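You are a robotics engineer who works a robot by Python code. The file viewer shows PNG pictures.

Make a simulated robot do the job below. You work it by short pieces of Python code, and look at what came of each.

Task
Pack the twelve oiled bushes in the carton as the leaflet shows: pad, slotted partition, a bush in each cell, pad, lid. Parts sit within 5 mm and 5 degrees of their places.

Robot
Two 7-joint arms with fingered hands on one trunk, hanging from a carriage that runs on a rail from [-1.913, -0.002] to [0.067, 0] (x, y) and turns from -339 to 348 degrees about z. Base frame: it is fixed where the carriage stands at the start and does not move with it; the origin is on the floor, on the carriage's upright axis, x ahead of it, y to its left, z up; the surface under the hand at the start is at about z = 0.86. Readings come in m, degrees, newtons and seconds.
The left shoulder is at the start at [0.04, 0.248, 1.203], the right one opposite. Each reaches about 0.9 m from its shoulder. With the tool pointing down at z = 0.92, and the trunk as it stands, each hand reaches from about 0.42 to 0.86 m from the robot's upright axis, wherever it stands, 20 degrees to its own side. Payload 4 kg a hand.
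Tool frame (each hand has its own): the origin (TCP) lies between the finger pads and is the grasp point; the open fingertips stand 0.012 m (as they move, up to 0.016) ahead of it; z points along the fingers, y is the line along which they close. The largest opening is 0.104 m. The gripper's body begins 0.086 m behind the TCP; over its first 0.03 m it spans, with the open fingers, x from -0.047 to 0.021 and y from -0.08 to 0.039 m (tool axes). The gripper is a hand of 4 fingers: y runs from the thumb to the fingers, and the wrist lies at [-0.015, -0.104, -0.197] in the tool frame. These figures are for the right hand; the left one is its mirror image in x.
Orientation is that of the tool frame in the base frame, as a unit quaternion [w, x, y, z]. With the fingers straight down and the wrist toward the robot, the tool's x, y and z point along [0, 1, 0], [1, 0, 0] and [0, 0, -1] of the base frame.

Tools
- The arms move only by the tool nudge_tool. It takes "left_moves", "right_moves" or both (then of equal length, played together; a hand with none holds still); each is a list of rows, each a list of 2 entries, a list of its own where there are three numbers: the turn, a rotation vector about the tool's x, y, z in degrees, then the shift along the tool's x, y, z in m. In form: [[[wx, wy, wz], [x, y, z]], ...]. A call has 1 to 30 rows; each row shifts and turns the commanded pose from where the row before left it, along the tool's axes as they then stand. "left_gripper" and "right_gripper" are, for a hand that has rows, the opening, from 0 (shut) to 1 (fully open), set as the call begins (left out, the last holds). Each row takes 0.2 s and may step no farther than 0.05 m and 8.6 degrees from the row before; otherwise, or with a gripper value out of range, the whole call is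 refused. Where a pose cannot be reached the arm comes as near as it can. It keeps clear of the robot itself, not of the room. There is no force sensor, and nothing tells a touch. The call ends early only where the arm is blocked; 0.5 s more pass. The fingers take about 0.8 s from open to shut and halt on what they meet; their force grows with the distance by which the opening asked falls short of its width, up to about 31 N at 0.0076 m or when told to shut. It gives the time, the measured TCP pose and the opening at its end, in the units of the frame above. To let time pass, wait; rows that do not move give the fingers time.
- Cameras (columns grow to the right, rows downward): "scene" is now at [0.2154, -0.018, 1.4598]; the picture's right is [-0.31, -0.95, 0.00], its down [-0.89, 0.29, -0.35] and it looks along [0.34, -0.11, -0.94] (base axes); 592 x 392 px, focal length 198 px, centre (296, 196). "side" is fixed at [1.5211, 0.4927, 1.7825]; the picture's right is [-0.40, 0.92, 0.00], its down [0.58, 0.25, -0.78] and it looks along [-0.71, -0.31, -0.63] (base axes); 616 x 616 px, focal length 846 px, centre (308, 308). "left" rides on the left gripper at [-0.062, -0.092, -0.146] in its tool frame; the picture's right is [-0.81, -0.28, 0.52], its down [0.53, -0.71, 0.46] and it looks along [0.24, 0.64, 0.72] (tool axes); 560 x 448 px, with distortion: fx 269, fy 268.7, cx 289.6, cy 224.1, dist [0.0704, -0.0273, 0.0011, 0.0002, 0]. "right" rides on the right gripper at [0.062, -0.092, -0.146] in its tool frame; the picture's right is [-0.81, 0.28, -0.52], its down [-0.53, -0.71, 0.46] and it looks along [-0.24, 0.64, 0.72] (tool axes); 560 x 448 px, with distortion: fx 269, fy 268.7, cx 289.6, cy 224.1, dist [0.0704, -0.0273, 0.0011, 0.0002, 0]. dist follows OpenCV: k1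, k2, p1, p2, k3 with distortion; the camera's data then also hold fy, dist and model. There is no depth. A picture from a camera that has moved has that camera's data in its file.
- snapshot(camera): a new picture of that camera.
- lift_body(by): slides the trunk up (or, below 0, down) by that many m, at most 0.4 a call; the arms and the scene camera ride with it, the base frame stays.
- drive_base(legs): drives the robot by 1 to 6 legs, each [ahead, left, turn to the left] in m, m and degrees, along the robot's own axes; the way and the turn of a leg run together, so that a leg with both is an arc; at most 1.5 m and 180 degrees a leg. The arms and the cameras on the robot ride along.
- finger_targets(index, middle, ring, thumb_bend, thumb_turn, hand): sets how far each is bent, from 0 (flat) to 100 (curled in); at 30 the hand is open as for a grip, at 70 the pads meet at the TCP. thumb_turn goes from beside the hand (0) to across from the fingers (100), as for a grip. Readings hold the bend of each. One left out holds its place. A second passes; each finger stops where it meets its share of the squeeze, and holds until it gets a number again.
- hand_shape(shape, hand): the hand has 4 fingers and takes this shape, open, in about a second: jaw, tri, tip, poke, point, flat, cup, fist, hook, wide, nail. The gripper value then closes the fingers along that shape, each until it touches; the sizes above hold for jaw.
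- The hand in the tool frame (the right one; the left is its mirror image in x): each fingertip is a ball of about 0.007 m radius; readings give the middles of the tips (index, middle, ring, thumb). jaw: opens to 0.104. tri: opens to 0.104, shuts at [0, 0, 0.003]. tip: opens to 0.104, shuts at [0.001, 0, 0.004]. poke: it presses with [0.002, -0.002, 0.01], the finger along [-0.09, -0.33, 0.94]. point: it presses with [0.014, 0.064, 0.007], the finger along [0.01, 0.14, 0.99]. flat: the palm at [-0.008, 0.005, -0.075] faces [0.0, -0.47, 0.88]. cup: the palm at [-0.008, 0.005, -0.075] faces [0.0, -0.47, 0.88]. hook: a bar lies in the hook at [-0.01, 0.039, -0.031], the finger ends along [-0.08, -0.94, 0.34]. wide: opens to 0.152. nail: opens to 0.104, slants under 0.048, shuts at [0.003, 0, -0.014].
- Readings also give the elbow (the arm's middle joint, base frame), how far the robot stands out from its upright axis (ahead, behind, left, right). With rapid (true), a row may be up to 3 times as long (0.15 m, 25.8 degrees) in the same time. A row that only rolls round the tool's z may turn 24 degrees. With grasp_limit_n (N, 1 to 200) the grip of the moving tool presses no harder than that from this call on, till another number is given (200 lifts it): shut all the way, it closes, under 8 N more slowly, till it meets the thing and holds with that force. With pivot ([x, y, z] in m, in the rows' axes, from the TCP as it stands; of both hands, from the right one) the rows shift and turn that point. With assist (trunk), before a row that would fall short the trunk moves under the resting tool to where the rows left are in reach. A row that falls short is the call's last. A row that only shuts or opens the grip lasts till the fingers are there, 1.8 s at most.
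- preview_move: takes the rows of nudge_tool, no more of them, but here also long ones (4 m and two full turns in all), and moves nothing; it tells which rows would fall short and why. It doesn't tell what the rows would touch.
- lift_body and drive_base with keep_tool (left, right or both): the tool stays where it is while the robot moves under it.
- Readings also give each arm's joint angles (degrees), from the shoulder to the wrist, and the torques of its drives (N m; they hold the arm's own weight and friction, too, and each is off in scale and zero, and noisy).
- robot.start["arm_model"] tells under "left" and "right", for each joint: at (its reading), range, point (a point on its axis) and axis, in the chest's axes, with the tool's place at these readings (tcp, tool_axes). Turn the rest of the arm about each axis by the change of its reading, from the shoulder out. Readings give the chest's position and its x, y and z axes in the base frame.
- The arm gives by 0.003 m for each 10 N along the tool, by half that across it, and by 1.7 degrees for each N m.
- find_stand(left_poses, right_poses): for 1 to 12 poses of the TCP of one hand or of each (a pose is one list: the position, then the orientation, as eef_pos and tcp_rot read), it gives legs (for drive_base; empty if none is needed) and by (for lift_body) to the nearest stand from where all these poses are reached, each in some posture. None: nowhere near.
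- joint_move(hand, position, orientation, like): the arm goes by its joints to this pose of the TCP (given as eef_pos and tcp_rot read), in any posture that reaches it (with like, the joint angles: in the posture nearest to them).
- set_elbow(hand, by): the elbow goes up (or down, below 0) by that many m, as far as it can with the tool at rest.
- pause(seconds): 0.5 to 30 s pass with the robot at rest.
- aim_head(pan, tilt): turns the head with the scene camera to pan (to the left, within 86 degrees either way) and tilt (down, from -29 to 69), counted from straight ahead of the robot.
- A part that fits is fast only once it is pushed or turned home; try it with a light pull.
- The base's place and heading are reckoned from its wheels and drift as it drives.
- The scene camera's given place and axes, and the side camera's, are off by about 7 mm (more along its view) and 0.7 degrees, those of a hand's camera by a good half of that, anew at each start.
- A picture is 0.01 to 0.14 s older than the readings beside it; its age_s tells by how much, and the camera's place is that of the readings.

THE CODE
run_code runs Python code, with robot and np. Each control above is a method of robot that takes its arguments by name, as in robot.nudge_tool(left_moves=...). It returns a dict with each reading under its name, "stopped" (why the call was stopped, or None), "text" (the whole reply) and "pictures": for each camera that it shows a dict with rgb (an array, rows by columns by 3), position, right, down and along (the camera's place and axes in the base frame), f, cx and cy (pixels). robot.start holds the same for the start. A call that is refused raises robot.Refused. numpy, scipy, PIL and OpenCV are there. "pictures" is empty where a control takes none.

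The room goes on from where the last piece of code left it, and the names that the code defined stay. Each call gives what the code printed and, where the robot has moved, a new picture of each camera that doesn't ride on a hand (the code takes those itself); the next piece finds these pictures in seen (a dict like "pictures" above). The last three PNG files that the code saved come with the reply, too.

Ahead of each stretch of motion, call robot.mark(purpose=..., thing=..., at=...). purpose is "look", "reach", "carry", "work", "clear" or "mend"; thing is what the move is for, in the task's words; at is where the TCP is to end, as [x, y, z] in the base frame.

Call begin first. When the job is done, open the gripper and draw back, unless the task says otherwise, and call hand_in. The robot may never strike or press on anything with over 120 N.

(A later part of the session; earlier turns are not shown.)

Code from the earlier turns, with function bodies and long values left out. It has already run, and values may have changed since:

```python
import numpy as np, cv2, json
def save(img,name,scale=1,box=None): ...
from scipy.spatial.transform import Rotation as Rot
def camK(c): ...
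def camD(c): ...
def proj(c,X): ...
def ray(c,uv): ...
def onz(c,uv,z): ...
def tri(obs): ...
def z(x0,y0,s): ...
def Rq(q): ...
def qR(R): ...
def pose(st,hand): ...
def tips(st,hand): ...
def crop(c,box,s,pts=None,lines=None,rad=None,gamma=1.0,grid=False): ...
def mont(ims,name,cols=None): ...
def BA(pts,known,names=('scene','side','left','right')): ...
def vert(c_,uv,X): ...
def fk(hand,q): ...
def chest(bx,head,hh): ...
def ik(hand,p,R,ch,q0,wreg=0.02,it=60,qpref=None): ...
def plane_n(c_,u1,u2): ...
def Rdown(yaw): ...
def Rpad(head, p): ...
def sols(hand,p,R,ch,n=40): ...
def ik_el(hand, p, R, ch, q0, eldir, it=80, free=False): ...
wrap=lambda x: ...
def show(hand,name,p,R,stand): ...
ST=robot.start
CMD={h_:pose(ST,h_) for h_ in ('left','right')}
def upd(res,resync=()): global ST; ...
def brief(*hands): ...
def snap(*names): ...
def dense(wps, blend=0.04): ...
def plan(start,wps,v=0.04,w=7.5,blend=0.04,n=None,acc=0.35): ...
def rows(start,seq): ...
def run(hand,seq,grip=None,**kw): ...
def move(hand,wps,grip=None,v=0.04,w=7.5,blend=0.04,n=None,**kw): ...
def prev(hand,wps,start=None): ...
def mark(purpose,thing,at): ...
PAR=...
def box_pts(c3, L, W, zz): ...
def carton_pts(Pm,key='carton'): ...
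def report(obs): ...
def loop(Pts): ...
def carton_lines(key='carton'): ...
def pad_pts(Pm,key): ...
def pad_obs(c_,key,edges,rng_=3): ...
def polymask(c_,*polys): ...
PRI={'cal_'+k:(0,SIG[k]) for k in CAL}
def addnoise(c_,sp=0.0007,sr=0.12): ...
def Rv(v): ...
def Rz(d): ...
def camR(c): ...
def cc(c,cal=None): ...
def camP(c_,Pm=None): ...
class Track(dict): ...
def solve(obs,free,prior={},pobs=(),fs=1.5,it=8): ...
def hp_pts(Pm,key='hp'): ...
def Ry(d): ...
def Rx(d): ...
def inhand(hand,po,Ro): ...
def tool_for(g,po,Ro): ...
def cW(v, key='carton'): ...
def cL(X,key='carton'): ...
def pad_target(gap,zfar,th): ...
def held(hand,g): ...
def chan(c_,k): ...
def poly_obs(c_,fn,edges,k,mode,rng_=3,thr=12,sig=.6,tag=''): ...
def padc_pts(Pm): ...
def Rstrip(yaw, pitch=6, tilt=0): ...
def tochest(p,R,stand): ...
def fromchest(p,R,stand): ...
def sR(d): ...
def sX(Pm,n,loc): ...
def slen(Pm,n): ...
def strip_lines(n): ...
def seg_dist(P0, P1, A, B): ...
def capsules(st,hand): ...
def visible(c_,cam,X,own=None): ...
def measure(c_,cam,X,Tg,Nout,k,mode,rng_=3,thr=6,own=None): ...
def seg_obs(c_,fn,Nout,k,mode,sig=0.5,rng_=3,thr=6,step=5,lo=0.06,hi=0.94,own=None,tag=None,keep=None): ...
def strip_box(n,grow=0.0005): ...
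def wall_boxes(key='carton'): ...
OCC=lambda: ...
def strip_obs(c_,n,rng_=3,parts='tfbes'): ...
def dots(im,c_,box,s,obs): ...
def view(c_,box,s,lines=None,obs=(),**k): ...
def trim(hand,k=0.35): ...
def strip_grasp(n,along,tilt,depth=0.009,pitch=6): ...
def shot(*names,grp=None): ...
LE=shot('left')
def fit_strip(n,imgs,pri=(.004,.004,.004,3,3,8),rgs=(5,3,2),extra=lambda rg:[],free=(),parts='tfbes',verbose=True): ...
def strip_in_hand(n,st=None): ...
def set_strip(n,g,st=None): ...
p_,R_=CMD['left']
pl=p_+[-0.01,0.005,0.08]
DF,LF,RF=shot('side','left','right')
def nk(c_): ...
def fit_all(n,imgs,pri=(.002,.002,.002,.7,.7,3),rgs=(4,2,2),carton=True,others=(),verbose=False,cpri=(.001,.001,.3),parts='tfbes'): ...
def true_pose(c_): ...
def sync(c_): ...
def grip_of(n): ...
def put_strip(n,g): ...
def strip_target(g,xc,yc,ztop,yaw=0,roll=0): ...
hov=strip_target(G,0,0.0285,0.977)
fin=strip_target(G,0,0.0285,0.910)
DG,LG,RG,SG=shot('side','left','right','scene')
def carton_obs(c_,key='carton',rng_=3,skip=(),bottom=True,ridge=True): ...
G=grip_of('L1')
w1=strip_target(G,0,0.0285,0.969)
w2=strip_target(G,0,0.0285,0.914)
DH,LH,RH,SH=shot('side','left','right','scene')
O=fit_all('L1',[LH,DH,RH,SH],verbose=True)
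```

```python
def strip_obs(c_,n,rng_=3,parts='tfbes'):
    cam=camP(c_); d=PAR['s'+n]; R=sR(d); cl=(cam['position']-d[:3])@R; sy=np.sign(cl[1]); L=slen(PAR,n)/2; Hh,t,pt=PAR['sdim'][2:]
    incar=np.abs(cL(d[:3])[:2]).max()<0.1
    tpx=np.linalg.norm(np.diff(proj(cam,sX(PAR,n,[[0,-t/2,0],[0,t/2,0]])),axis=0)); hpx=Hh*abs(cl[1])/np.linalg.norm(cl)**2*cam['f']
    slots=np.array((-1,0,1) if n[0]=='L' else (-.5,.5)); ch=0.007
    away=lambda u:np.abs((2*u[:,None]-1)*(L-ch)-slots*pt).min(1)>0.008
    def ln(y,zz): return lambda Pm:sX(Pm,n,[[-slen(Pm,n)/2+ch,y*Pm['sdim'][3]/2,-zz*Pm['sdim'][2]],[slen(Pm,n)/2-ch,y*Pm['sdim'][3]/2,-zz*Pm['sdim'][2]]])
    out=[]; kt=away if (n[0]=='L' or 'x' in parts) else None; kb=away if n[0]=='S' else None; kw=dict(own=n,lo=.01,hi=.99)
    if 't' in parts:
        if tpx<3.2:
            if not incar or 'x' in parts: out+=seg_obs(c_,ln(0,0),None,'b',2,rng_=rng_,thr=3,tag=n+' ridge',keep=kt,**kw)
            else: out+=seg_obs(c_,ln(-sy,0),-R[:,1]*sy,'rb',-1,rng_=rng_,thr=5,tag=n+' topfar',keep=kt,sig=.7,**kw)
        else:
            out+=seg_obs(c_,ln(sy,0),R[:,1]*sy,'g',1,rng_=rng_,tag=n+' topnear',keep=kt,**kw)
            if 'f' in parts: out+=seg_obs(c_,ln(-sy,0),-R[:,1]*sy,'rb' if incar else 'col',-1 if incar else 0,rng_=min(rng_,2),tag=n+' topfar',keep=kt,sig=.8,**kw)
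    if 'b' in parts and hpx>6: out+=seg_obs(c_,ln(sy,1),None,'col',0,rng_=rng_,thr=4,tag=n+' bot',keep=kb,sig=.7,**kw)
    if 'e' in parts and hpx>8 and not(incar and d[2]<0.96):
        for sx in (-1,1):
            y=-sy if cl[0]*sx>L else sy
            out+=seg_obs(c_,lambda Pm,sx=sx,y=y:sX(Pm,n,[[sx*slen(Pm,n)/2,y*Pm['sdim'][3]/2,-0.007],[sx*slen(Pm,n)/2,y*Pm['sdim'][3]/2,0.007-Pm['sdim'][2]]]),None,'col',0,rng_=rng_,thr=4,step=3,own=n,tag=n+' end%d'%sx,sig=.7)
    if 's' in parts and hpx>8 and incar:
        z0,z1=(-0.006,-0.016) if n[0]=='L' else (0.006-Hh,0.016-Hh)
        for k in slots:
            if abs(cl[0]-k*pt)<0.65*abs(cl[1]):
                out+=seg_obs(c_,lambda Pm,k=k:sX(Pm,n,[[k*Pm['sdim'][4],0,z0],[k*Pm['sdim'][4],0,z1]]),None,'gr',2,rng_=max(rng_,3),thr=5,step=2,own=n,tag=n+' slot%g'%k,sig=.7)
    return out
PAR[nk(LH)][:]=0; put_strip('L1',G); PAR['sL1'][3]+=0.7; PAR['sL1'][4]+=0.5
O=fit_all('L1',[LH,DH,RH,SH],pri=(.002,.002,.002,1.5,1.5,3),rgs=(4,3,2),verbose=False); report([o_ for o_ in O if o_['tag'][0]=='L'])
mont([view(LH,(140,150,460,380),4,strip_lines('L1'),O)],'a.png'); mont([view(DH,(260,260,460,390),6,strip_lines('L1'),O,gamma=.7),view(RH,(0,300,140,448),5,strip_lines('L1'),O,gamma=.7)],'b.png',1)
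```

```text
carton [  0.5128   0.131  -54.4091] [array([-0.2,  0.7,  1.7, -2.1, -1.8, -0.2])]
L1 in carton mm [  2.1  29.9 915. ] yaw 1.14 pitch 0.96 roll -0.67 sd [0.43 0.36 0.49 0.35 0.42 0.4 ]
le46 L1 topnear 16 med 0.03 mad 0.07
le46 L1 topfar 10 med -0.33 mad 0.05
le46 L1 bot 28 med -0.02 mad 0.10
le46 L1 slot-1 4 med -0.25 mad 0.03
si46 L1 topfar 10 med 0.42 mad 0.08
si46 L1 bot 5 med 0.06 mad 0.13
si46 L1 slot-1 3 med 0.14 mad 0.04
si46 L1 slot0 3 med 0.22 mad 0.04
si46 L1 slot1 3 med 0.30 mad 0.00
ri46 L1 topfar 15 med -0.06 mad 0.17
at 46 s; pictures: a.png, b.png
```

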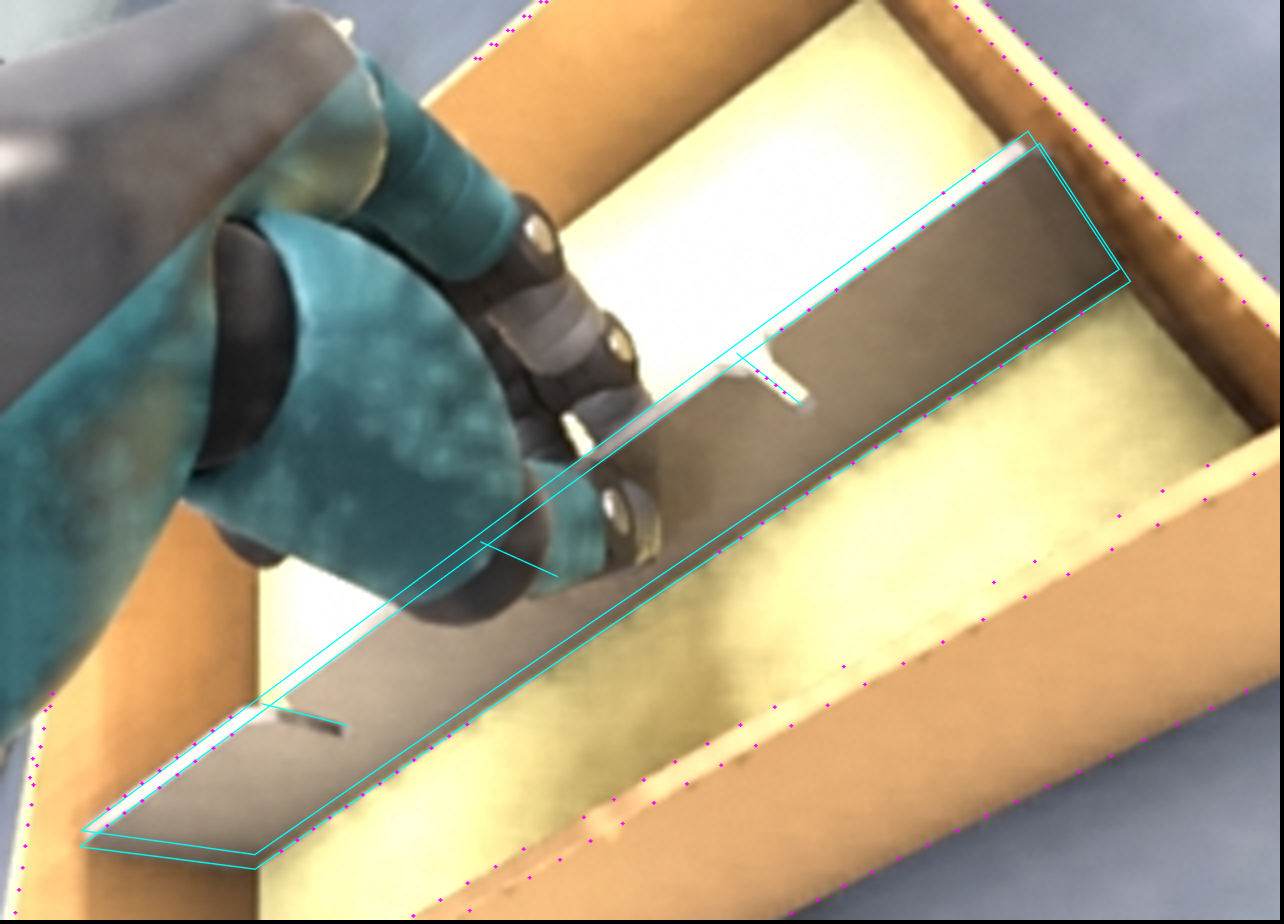

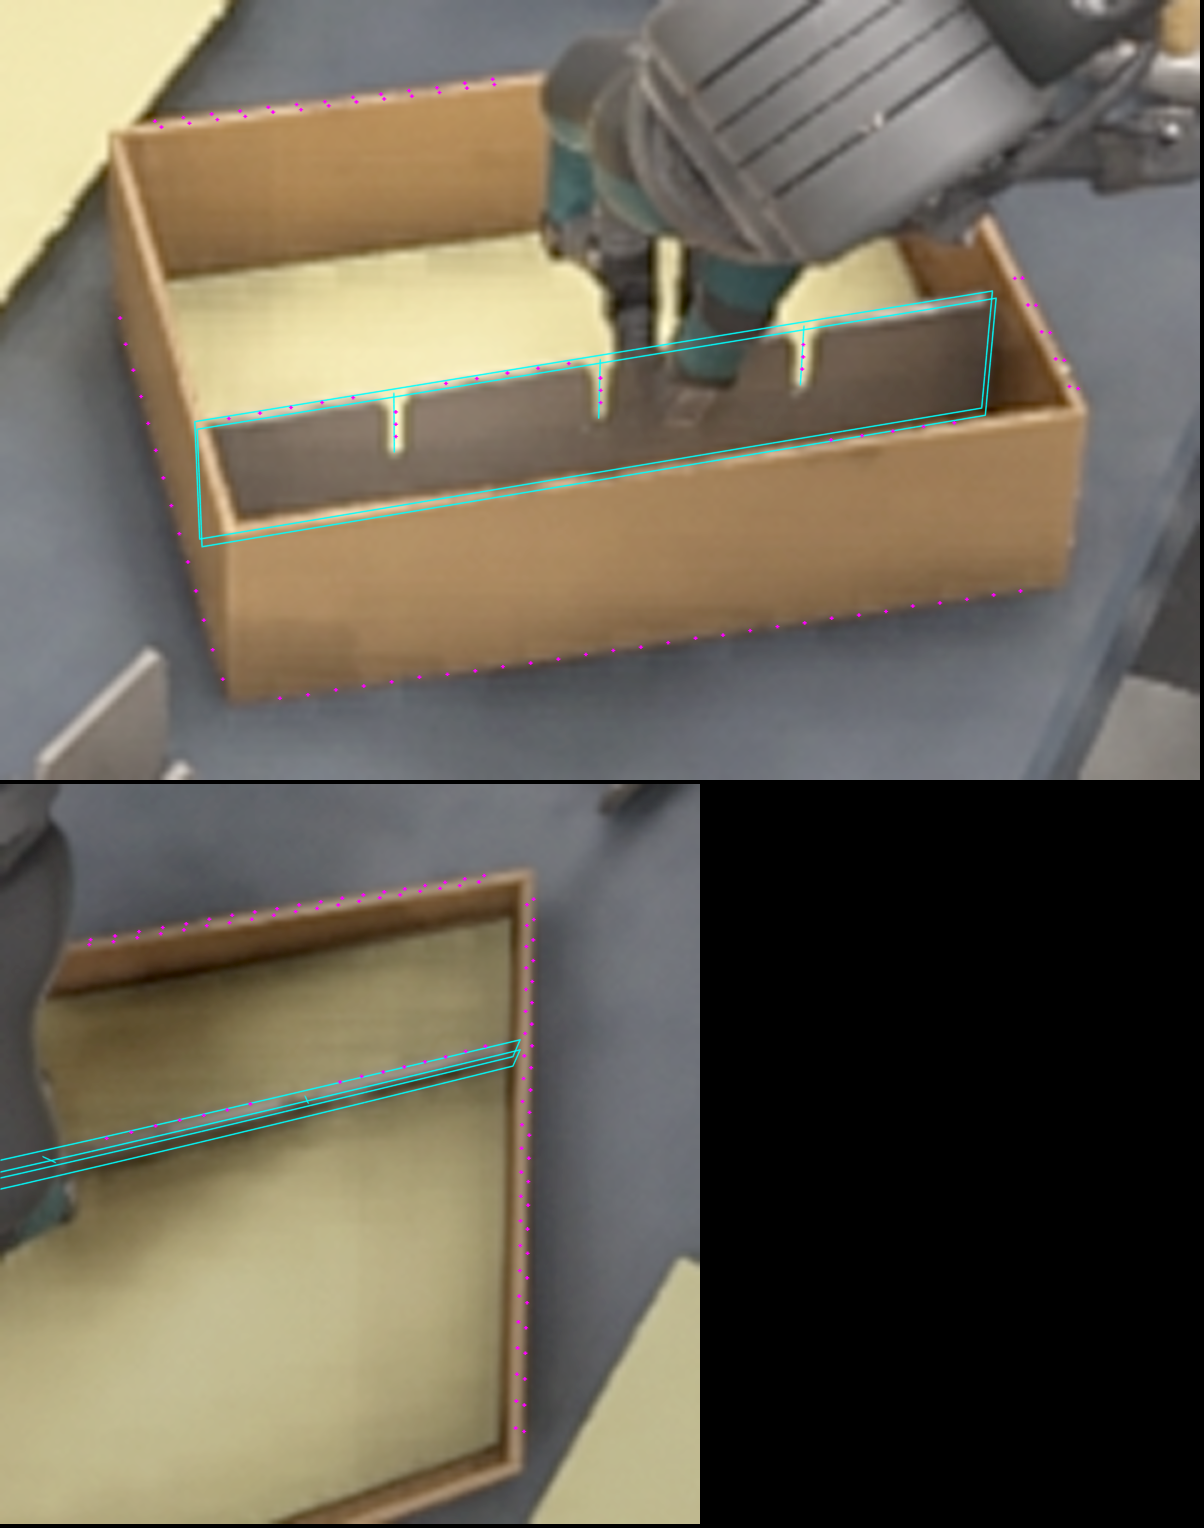

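```python
sync(LH); G=grip_of('L1')
w=strip_target(G,0.0003,0.0285,0.9115)
move('left',[w],n=3); brief('left')
DI,LI,RI,SI=shot('side','left','right','scene')
put_strip('L1',G); O=fit_all('L1',[LI,DI,RI,SI],pri=(.002,.002,.002,1.5,1.5,3),rgs=(5,3,2)); report([o_ for o_ in O if o_['tag'][0]=='L'])
g=strip_in_hand('L1'); print(g[0],Rot.from_matrix(g[1]).as_euler('ZYX',degrees=True))
mont([view(LI,(140,150,460,380),4,strip_lines('L1'),O)],'a.png'); mont([view(DI,(260,260,460,390),6,strip_lines('L1'),O,gamma=.7),view(RI,(0,300,140,448),5,strip_lines('L1'),O,gamma=.7)],'b.png',1)
```

```text
t 46.4 base [0.0631, -0.0021, -29.3] chest [0.0645, 0.0011, 1.3661] out [0.592, 0.094, 0.627, 0.318]
left [0.5231 0.164  0.9035] err mm [ 0.1 -1.3 -0.8] deg [0.05 0.35 0.17] w 0.0 q [41.8, 80.0, -80.4, 99.5, 122.1, -61.6, -121.0] el [0.4259, 0.4415, 1.3063]
   tips [[-0.0073, 0.0072, 0.0036], [0.0091, 0.0056, 0.0045], [0.0253, -0.004, -0.0654], [0.0001, -0.0062, 0.0032]] [70.0, 70.0, 100.0, 70.0, 100.0]
carton [  0.513    0.1309 -54.4759] [array([-1.2,  0.9,  1.3,  0. ,  1.8, -0.9])]
L1 in carton mm [ -0.   28.1 911.3] yaw 0.73 pitch 0.00 roll -0.38 sd [0.43 0.36 0.53 0.37 0.45 0.43]
le46 L1 topnear 16 med -0.05 mad 0.06
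le46 L1 topfar 12 med -0.32 mad 0.06
le46 L1 bot 28 med 0.02 mad 0.05
le46 L1 slot-1 4 med -0.05 mad 0.11
si46 L1 topfar 11 med 0.08 mad 0.04
si46 L1 slot-1 3 med -0.12 mad 0.07
si46 L1 slot0 3 med 0.12 mad 0.03
si46 L1 slot1 3 med 0.20 mad 0.02
ri46 L1 topfar 15 med 0.03 mad 0.11
[ 0.0217 -0.0006 -0.0058] [  -2.0925   -5.2306 -176.1612]
at 46 s; pictures: scene, side, a.png, b.png
```

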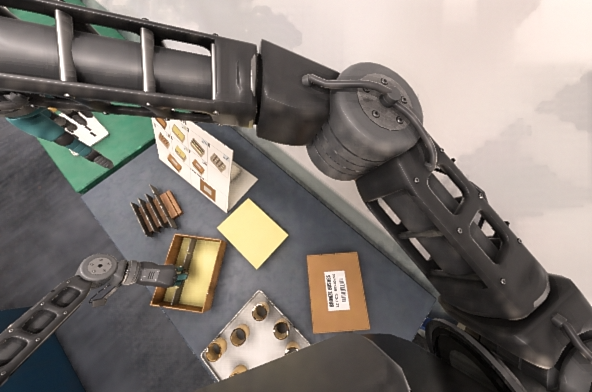

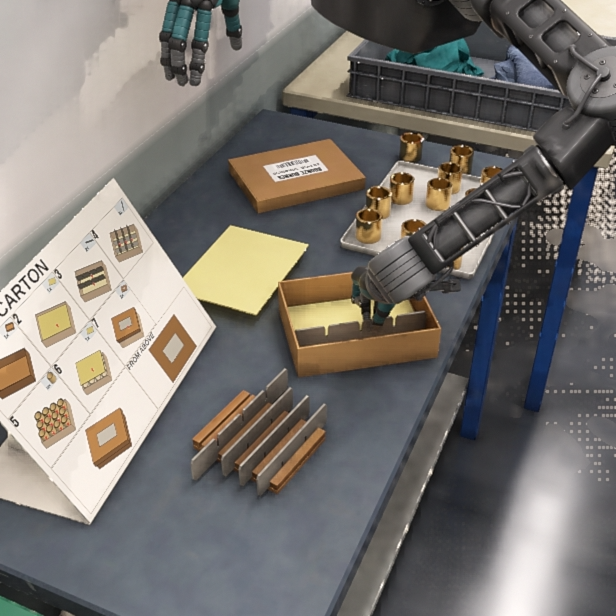

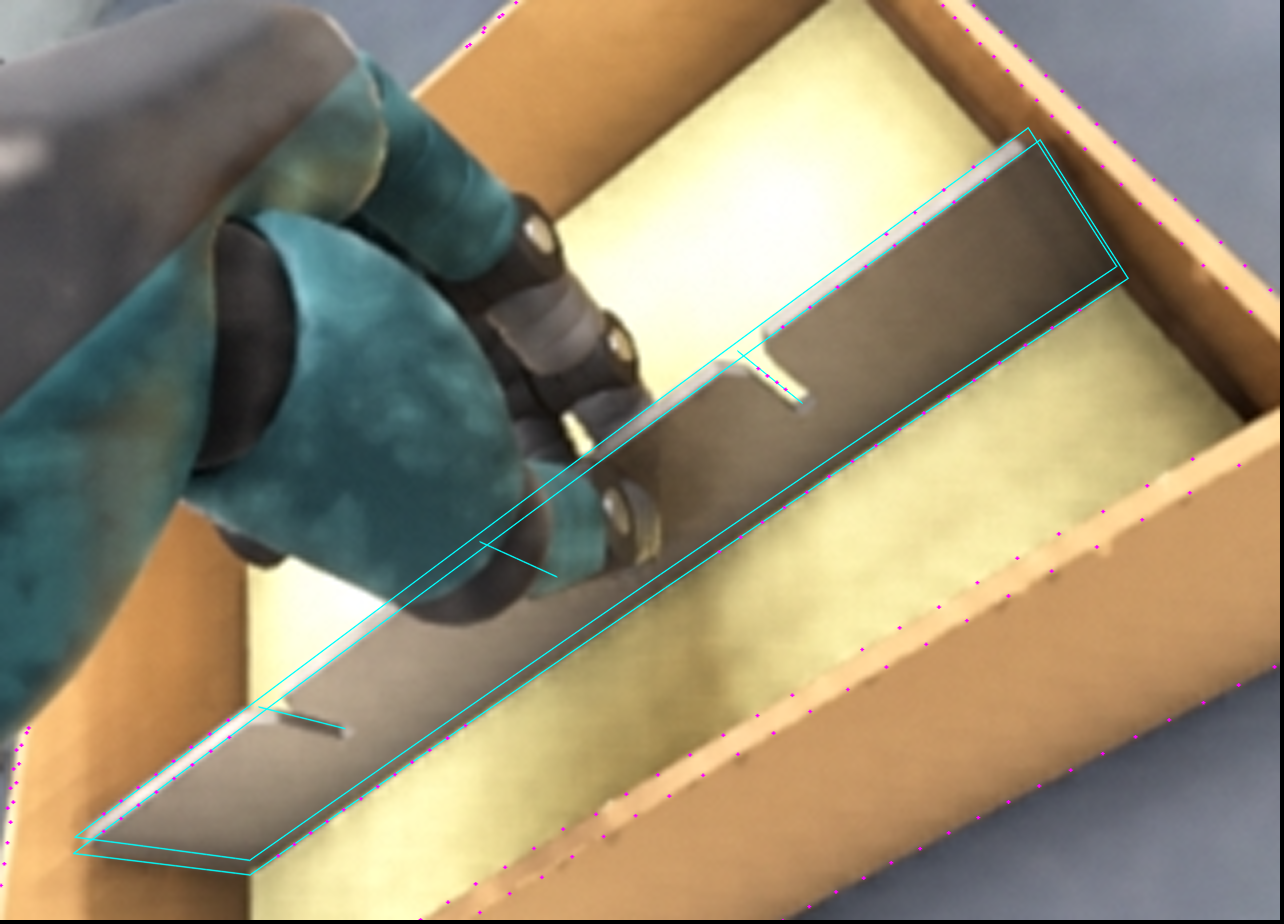

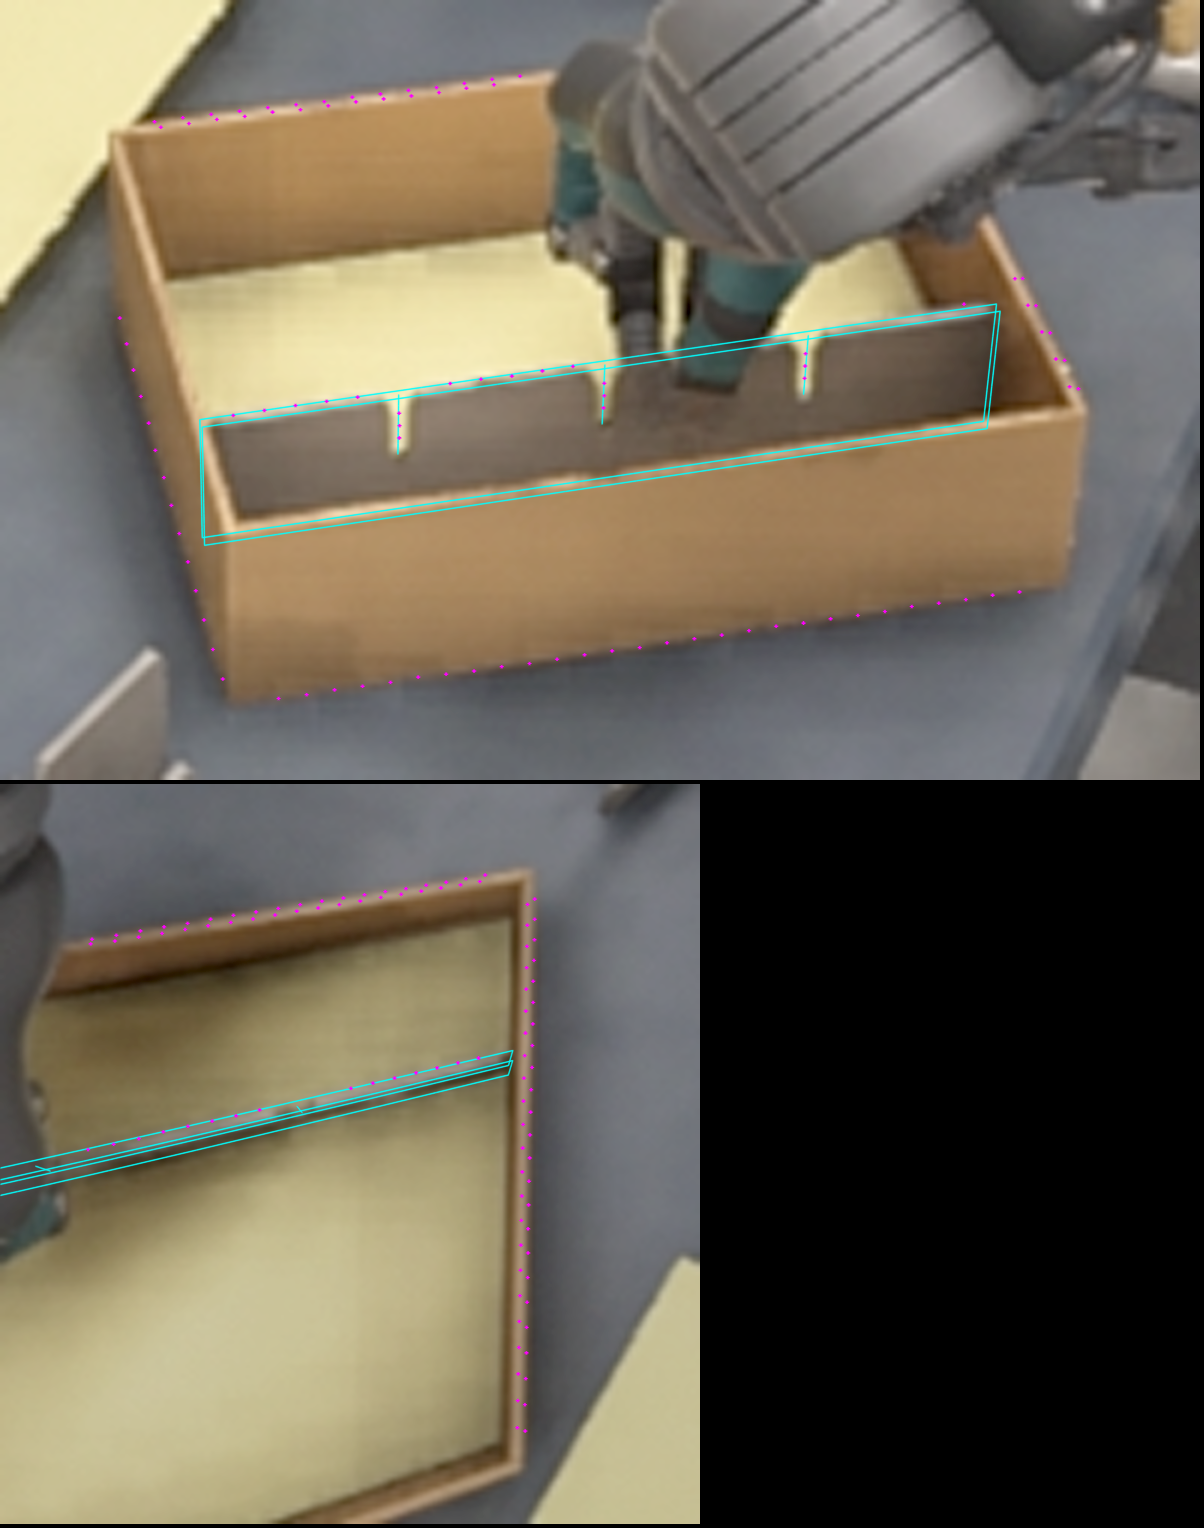

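```python
sync(LI); G=grip_of('L1')
w=strip_target(G,0.0,0.0284,0.9095,yaw=0.1)
move('left',[w],n=2); brief('left')
DJ,LJ,RJ=shot('side','left','right')
put_strip('L1',G); O=fit_all('L1',[LJ,DJ,RJ],pri=(.002,.002,.002,1.5,1.5,3),rgs=(4,3,2))
if abs(PAR['sL1'][5])<1.5:
    mark('clear','first long partition strip',CMD['left'][0]+[0,0,.05])
    run('left',[CMD['left']],grip=0.085); brief('left')
    DK,LK,RK=shot('side','left','right')
    O=fit_all('L1',[LK,DK,RK],pri=(.002,.002,.002,1.5,1.5,3),rgs=(4,3,2))
    mont([view(LK,(140,150,460,380),4,strip_lines('L1'),O)],'a.png'); mont([view(DK,(260,260,460,390),6,strip_lines('L1'),O,gamma=.7)],'b.png',1)
```

```text
t 46.9 base [0.063, -0.0021, -29.3] chest [0.0646, 0.0012, 1.3661] out [0.592, 0.094, 0.627, 0.318]
left [0.523  0.1648 0.9028] err mm [ 1.1 -0.5 -0.3] deg [ 0.09 -0.13  0.02] w 0.0 q [41.9, 79.8, -80.4, 99.6, 121.3, -61.7, -120.8] el [0.4245, 0.4431, 1.3055]
   tips [[-0.0073, 0.0072, 0.0036], [0.0091, 0.0056, 0.0045], [0.0253, -0.004, -0.0654], [0.0001, -0.0062, 0.0032]] [70.0, 70.0, 100.0, 70.0, 100.0]
carton [  0.513    0.131  -54.4157] [array([-0.9,  0.9,  0.7, -0.4, -2.1, -1.2])]
L1 in carton mm [  0.4  29.  911.5] yaw 0.39 pitch 0.12 roll -1.56 sd [0.44 0.36 0.53 0.36 0.45 0.42]
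at 47 s; pictures: scene, side
```

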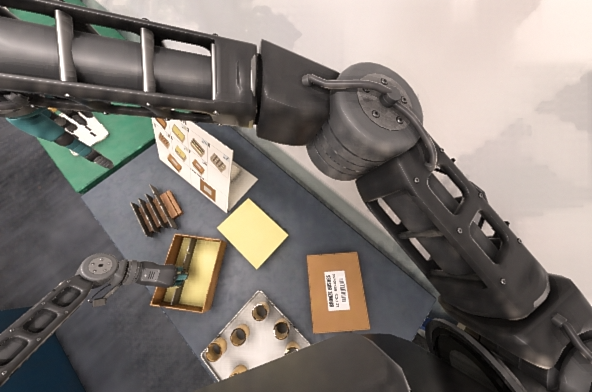

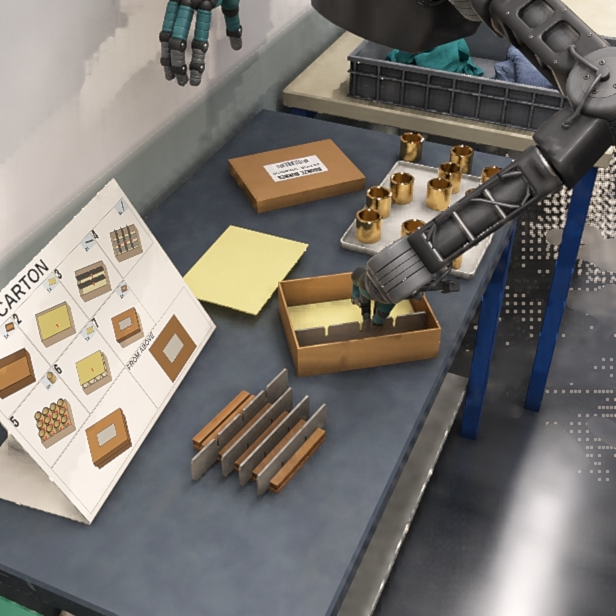

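```python
mark('clear','first long partition strip',CMD['left'][0]+[0,0,.05])
run('left',[CMD['left']],grip=0.095); brief('left')
DK,LK,RK=shot('side','left','right')
O=fit_all('L1',[LK,DK,RK],pri=(.002,.002,.002,1.5,1.5,3),rgs=(4,3,2))
print(cL(tips(ST,'left'))*1000)
mont([view(LK,(140,150,460,380),4,strip_lines('L1'),O)],'a.png'); mont([view(DK,(260,260,460,390),6,strip_lines('L1'),O,gamma=.7)],'b.png',1)
```

```text
t 48.2 base [0.0631, -0.0021, -29.3] chest [0.0645, 0.0011, 1.366] out [0.592, 0.094, 0.626, 0.318]
left [0.5236 0.1652 0.9011] err mm [ 1.7 -0.1 -2. ] deg [ 0.2  -0.17  0.17] w 0.0088 q [41.7, 79.7, -80.5, 99.3, 121.3, -61.6, -121.0] el [0.4279, 0.439, 1.3041]
   tips [[-0.009, 0.0119, 0.0039], [0.0085, 0.0122, 0.004], [0.025, -0.0068, -0.0568], [0.0007, -0.0134, 0.0032]] [67.0, 66.0, 96.0, 67.0, 100.0]
carton [  0.5132   0.1311 -54.4896] [array([-1.2,  0.3,  1.1, -0.7,  0.7, -0.9])]
L1 in carton mm [  0.3  28.6 911.7] yaw 0.39 pitch 0.18 roll -1.10 sd [0.44 0.36 0.52 0.37 0.45 0.43]
[[-30.6692  16.3737 897.1205]
 [-13.2483  15.6086 898.6304]
 [ -1.6376  37.9468 959.4258]
 [-20.2703  41.4043 897.1769]]
at 48 s; pictures: scene, side, a.png, b.png
```

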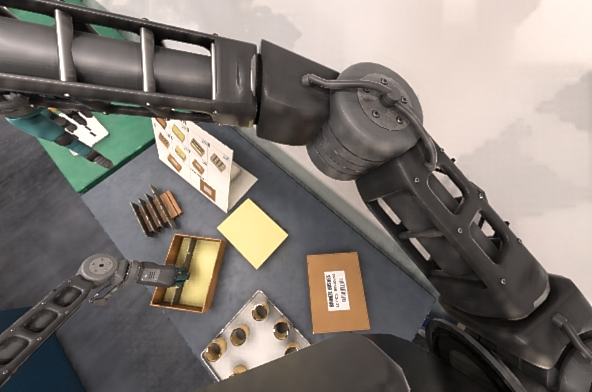

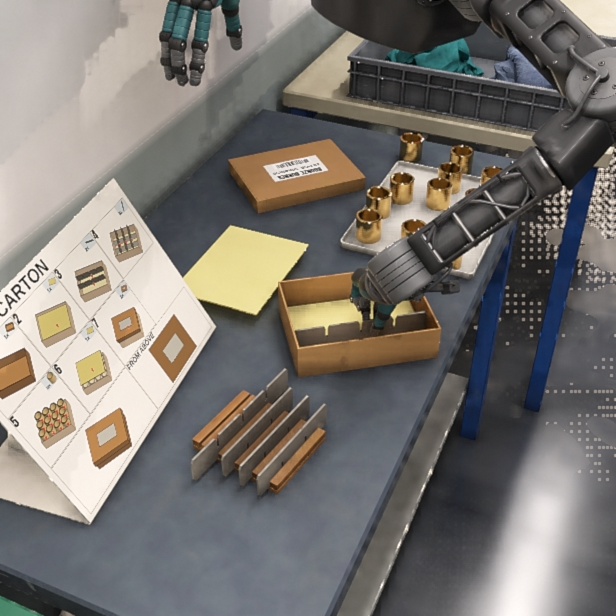

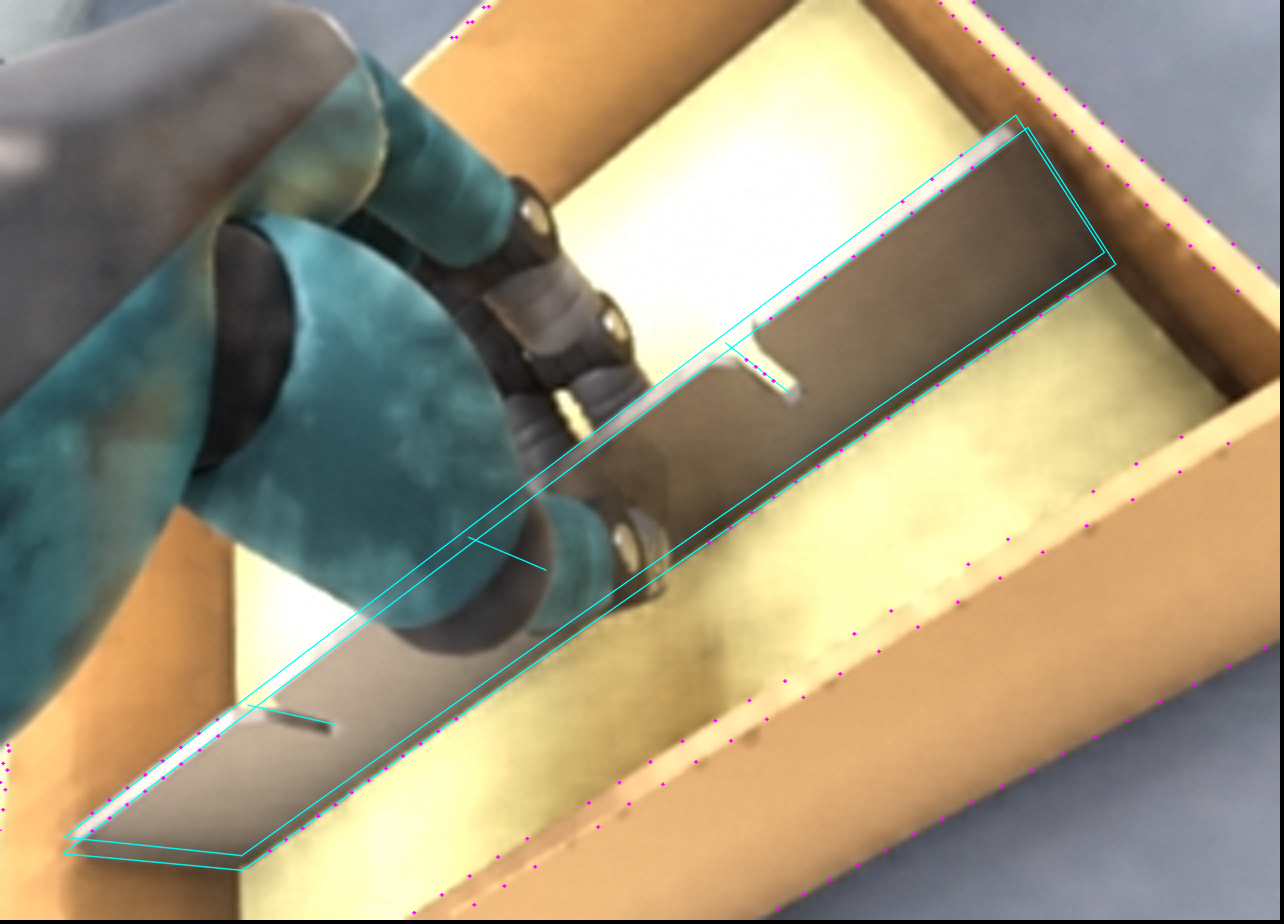

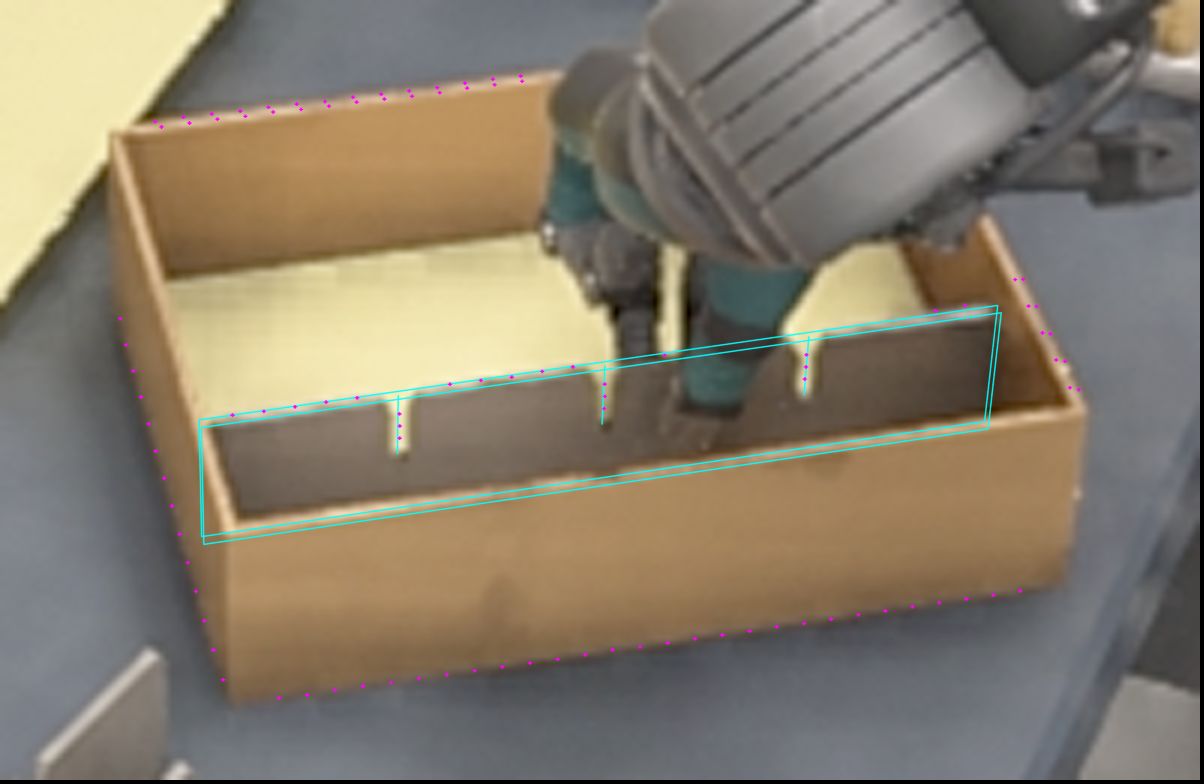

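```python
sync(LK); trim('left',0.5); p_,R_=CMD['left']
pg,Rg=strip_grasp('L2',-0.018,4)
mark('clear','first long partition strip',p_+[0,0,.06])
wp=[(p_+[0,0,0.07],R_),(pg+[0,0,0.06],Rg),(pg+[0,0,0.022],Rg)]
seq=plan(CMD['left'],wp,v=[0.014,0.04,0.02],w=6,blend=[0.035,0.035])
mark('reach','second long partition strip',pg)
run('left',seq); brief('left')
DL,LL=shot('side','left')
O=fit_all('L2',[LL,DL],pri=(.0005,.0005,.0005,.2,.2,1),carton=False)
O+=fit_all('L1',[DL],carton=False,pri=(.002,.002,.0003,1,.1,.3))
mont([view(LL,(140,130,500,448),3,strip_lines('L2'),O,pts=tips(ST,'left'),rad=.007)],'a.png')
```

```text
t 52.0 base [0.063, -0.0021, -29.3] chest [0.0638, -0.0006, 1.3638] out [0.632, 0.094, 0.591, 0.318]
left [0.7742 0.0689 0.9271] err mm [-1.3  0.4 -1.3] deg [-0.17  0.36 -0.15] w 0.0093 q [55.5, 53.0, -74.0, 52.9, 128.4, -59.7, -95.6] el [0.5001, 0.3149, 1.2476]
   tips [[-0.0093, 0.0118, 0.0039], [0.0085, 0.0122, 0.004], [0.0254, -0.0076, -0.0556], [0.0007, -0.0134, 0.0032]] [66.0, 66.0, 95.0, 67.0, 100.0]
carton [  0.5132   0.1311 -54.4896] [array([ 0. , -0.5,  0.2, -0.8, -0.3, -0.9])]
L2 in carton mm [216.6 189.8 911.9] yaw 44.16 pitch -0.13 roll -0.72 sd [0.37 0.29 0.38 0.13 0.16 0.35]
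carton [  0.5132   0.1311 -54.4896] []
L1 in carton mm [  0.3  28.3 911.7] yaw 0.62 pitch 0.19 roll -1.10 sd [1.6  1.8  0.3  0.81 0.1  0.3 ]
at 52 s; pictures: scene, side, a.png
```

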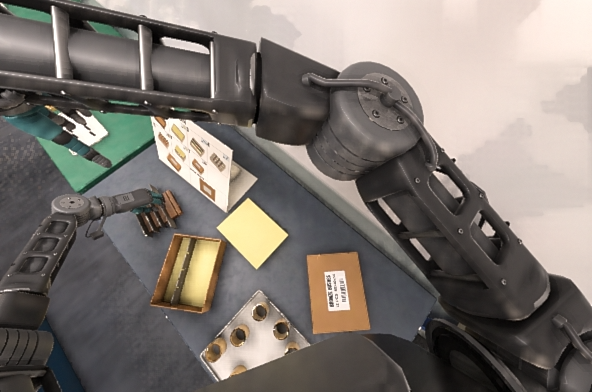

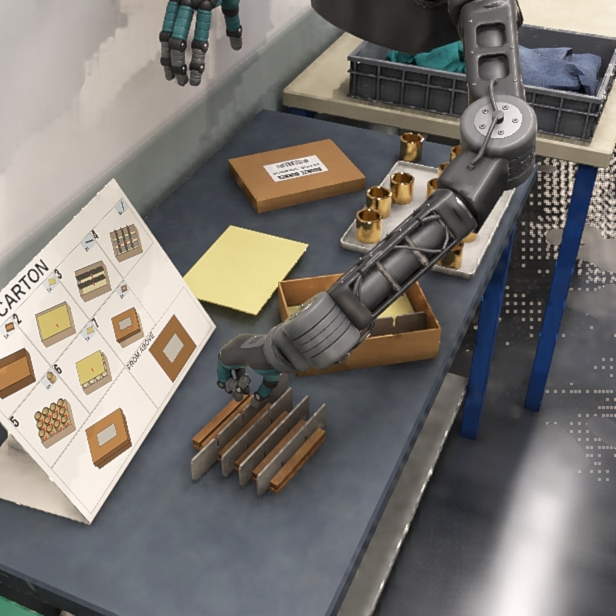

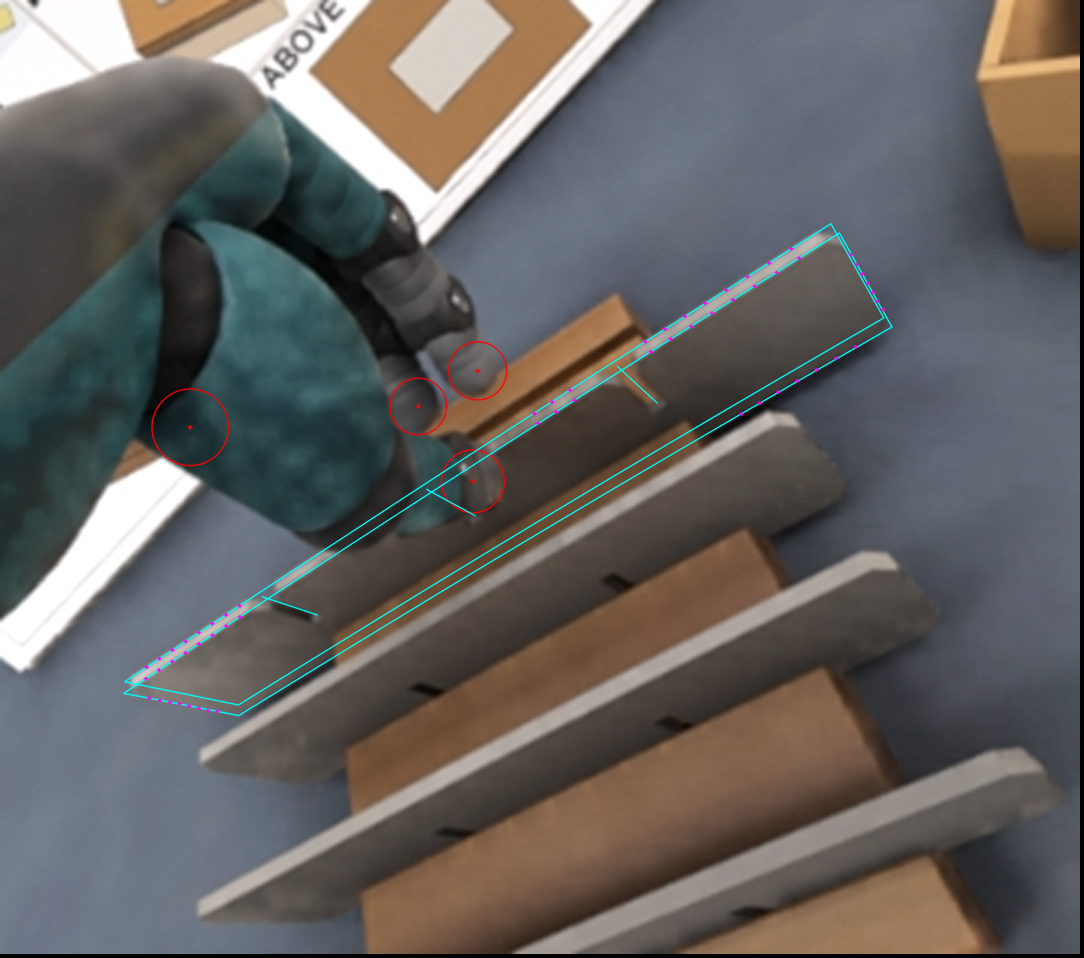

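```python
sync(LL); PAR['sL1'][4:]=0; PAR['sL1'][2]=0.9115; PAR['sdim'][2]=0.0428
pg,Rg=strip_grasp('L2',-0.018,4)
move('left',[(pg,Rg)],v=0.01,grip=0.085)
run('left',[CMD['left']],grip=0.0,grasp_limit_n=10); brief('left')
LM=shot('left'); O=fit_all('L2',[LM],pri=(.0005,.0007,.0003,.3,.2,1.5),carton=False); sync(LM); G=grip_of('L2')
print(G[0],Rot.from_matrix(G[1]).as_euler('ZYX',degrees=True))
p_,R_=CMD['left']; hov=strip_target(G,0,-0.0285,0.977); fin=strip_target(G,0,-0.0285,0.9115)
mark('carry','second long partition strip',fin[0])
move('left',[(p_+[0,0,0.082],R_),(hov[0]+[0.02,0,0.012],hov[1]),hov],v=[0.016,0.035,0.02],w=6,blend=[0.028,0.02]); brief('left')
DN,LN_,RN,SN=shot('side','left','right','scene')
put_strip('L2',G); O=fit_all('L2',[LN_,DN,RN,SN],pri=(.002,.002,.002,1.5,1,3),rgs=(5,3,2),others=['L1']); report([o_ for o_ in O if o_['tag'][0]=='L'])
mont([view(LN_,(110,60,560,448),3,strip_lines('L2'),O)],'a.png'); mont([view(DN,(260,200,460,390),5,strip_lines('L2'),O,gamma=.7)],'b.png')
```

```text
t 54.2 base [0.0631, -0.0021, -29.3] chest [0.0638, -0.0006, 1.3637] out [0.632, 0.094, 0.591, 0.318]
left [0.7779 0.0699 0.9061] err mm [ 2.2  1.2 -0.2] deg [ 0.37 -0.04 -0.03] w 0.0009 q [54.1, 50.3, -73.3, 48.7, 128.3, -59.6, -98.3] el [0.4983, 0.3032, 1.2363]
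   tips [[-0.0079, 0.0074, 0.0033], [0.009, 0.0065, 0.0035], [0.0251, -0.007, -0.0602], [-0.0001, -0.0055, 0.0028]] [70.0, 70.0, 98.0, 70.0, 100.0]
carton [  0.5132   0.1311 -54.4896] [array([ 0. , -0.1,  0.3, -0.6, -0.8, -0.3])]
L2 in carton mm [216.4 189.9 911.8] yaw 44.31 pitch 0.00 roll -1.37 sd [0.41 0.51 0.28 0.16 0.17 0.43]
[ 0.0166  0.002  -0.0038] [  -0.6048   -3.9918 -175.7237]
t 58.0 base [0.0631, -0.0021, -29.3] chest [0.0649, -0.0009, 1.3653] out [0.592, 0.094, 0.638, 0.318]
left [0.4804 0.1282 0.9694] err mm [-1.6 -0.6 -2.5] deg [ 0.06 -0.14  0.13] w 0.0001 q [45.0, 85.9, -78.0, 115.7, 118.8, -60.8, -106.4] el [0.4144, 0.4573, 1.3318]
   tips [[-0.0088, 0.0079, 0.0043], [0.009, 0.0065, 0.0035], [0.0249, -0.0046, -0.0649], [0.0008, -0.0055, 0.0029]] [70.0, 70.0, 100.0, 70.0, 100.0]
carton [  0.5133   0.1309 -54.391 ] [array([-0.6, -0.8,  0.8, -1.6,  1.4,  0.3])]
L2 in carton mm [  1.8 -28.1 978.6] yaw -1.39 pitch -0.24 roll -1.49 sd [0.47 0.29 0.45 0.2  0.26 0.36]
L1 in carton mm [ -0.5  28.1 911.4] yaw 0.62 pitch -0.01 roll -0.47 sd [0.36 0.29 0.41 0.12 0.15 0.28]
le58 L2 topnear 17 med -0.05 mad 0.05
le58 L2 topfar 9 med -0.04 mad 0.03
le58 L2 bot 27 med -0.09 mad 0.12
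le58 L2 end-1 7 med 0.93 mad 0.74
le58 L2 end1 8 med -0.04 mad 0.28
le58 L2 slot-1 2 med -0.45 mad 0.00
le58 L1 topnear 30 med -0.02 mad 0.02
le58 L1 topfar 30 med 0.07 mad 0.09
le58 L1 bot 40 med -0.01 mad 0.04
le58 L1 slot-1 3 med 0.20 mad 0.06
si58 L2 bot 24 med -0.04 mad 0.14
si58 L2 end-1 4 med -0.36 mad 0.06
si58 L2 end1 3 med -0.64 mad 0.11
si58 L2 slot1 2 med -1.11 mad 0.91
si58 L1 topfar 20 med 0.14 mad 0.09
si58 L1 slot-1 3 med -0.26 mad 0.01
si58 L1 slot0 3 med -0.06 mad 0.03
si58 L1 slot1 3 med -0.06 mad 0.00
ri58 L2 topfar 14 med 0.09 mad 0.24
ri58 L1 topfar 15 med -0.15 mad 0.12
at 58 s; pictures: scene, side, a.png, b.png
```

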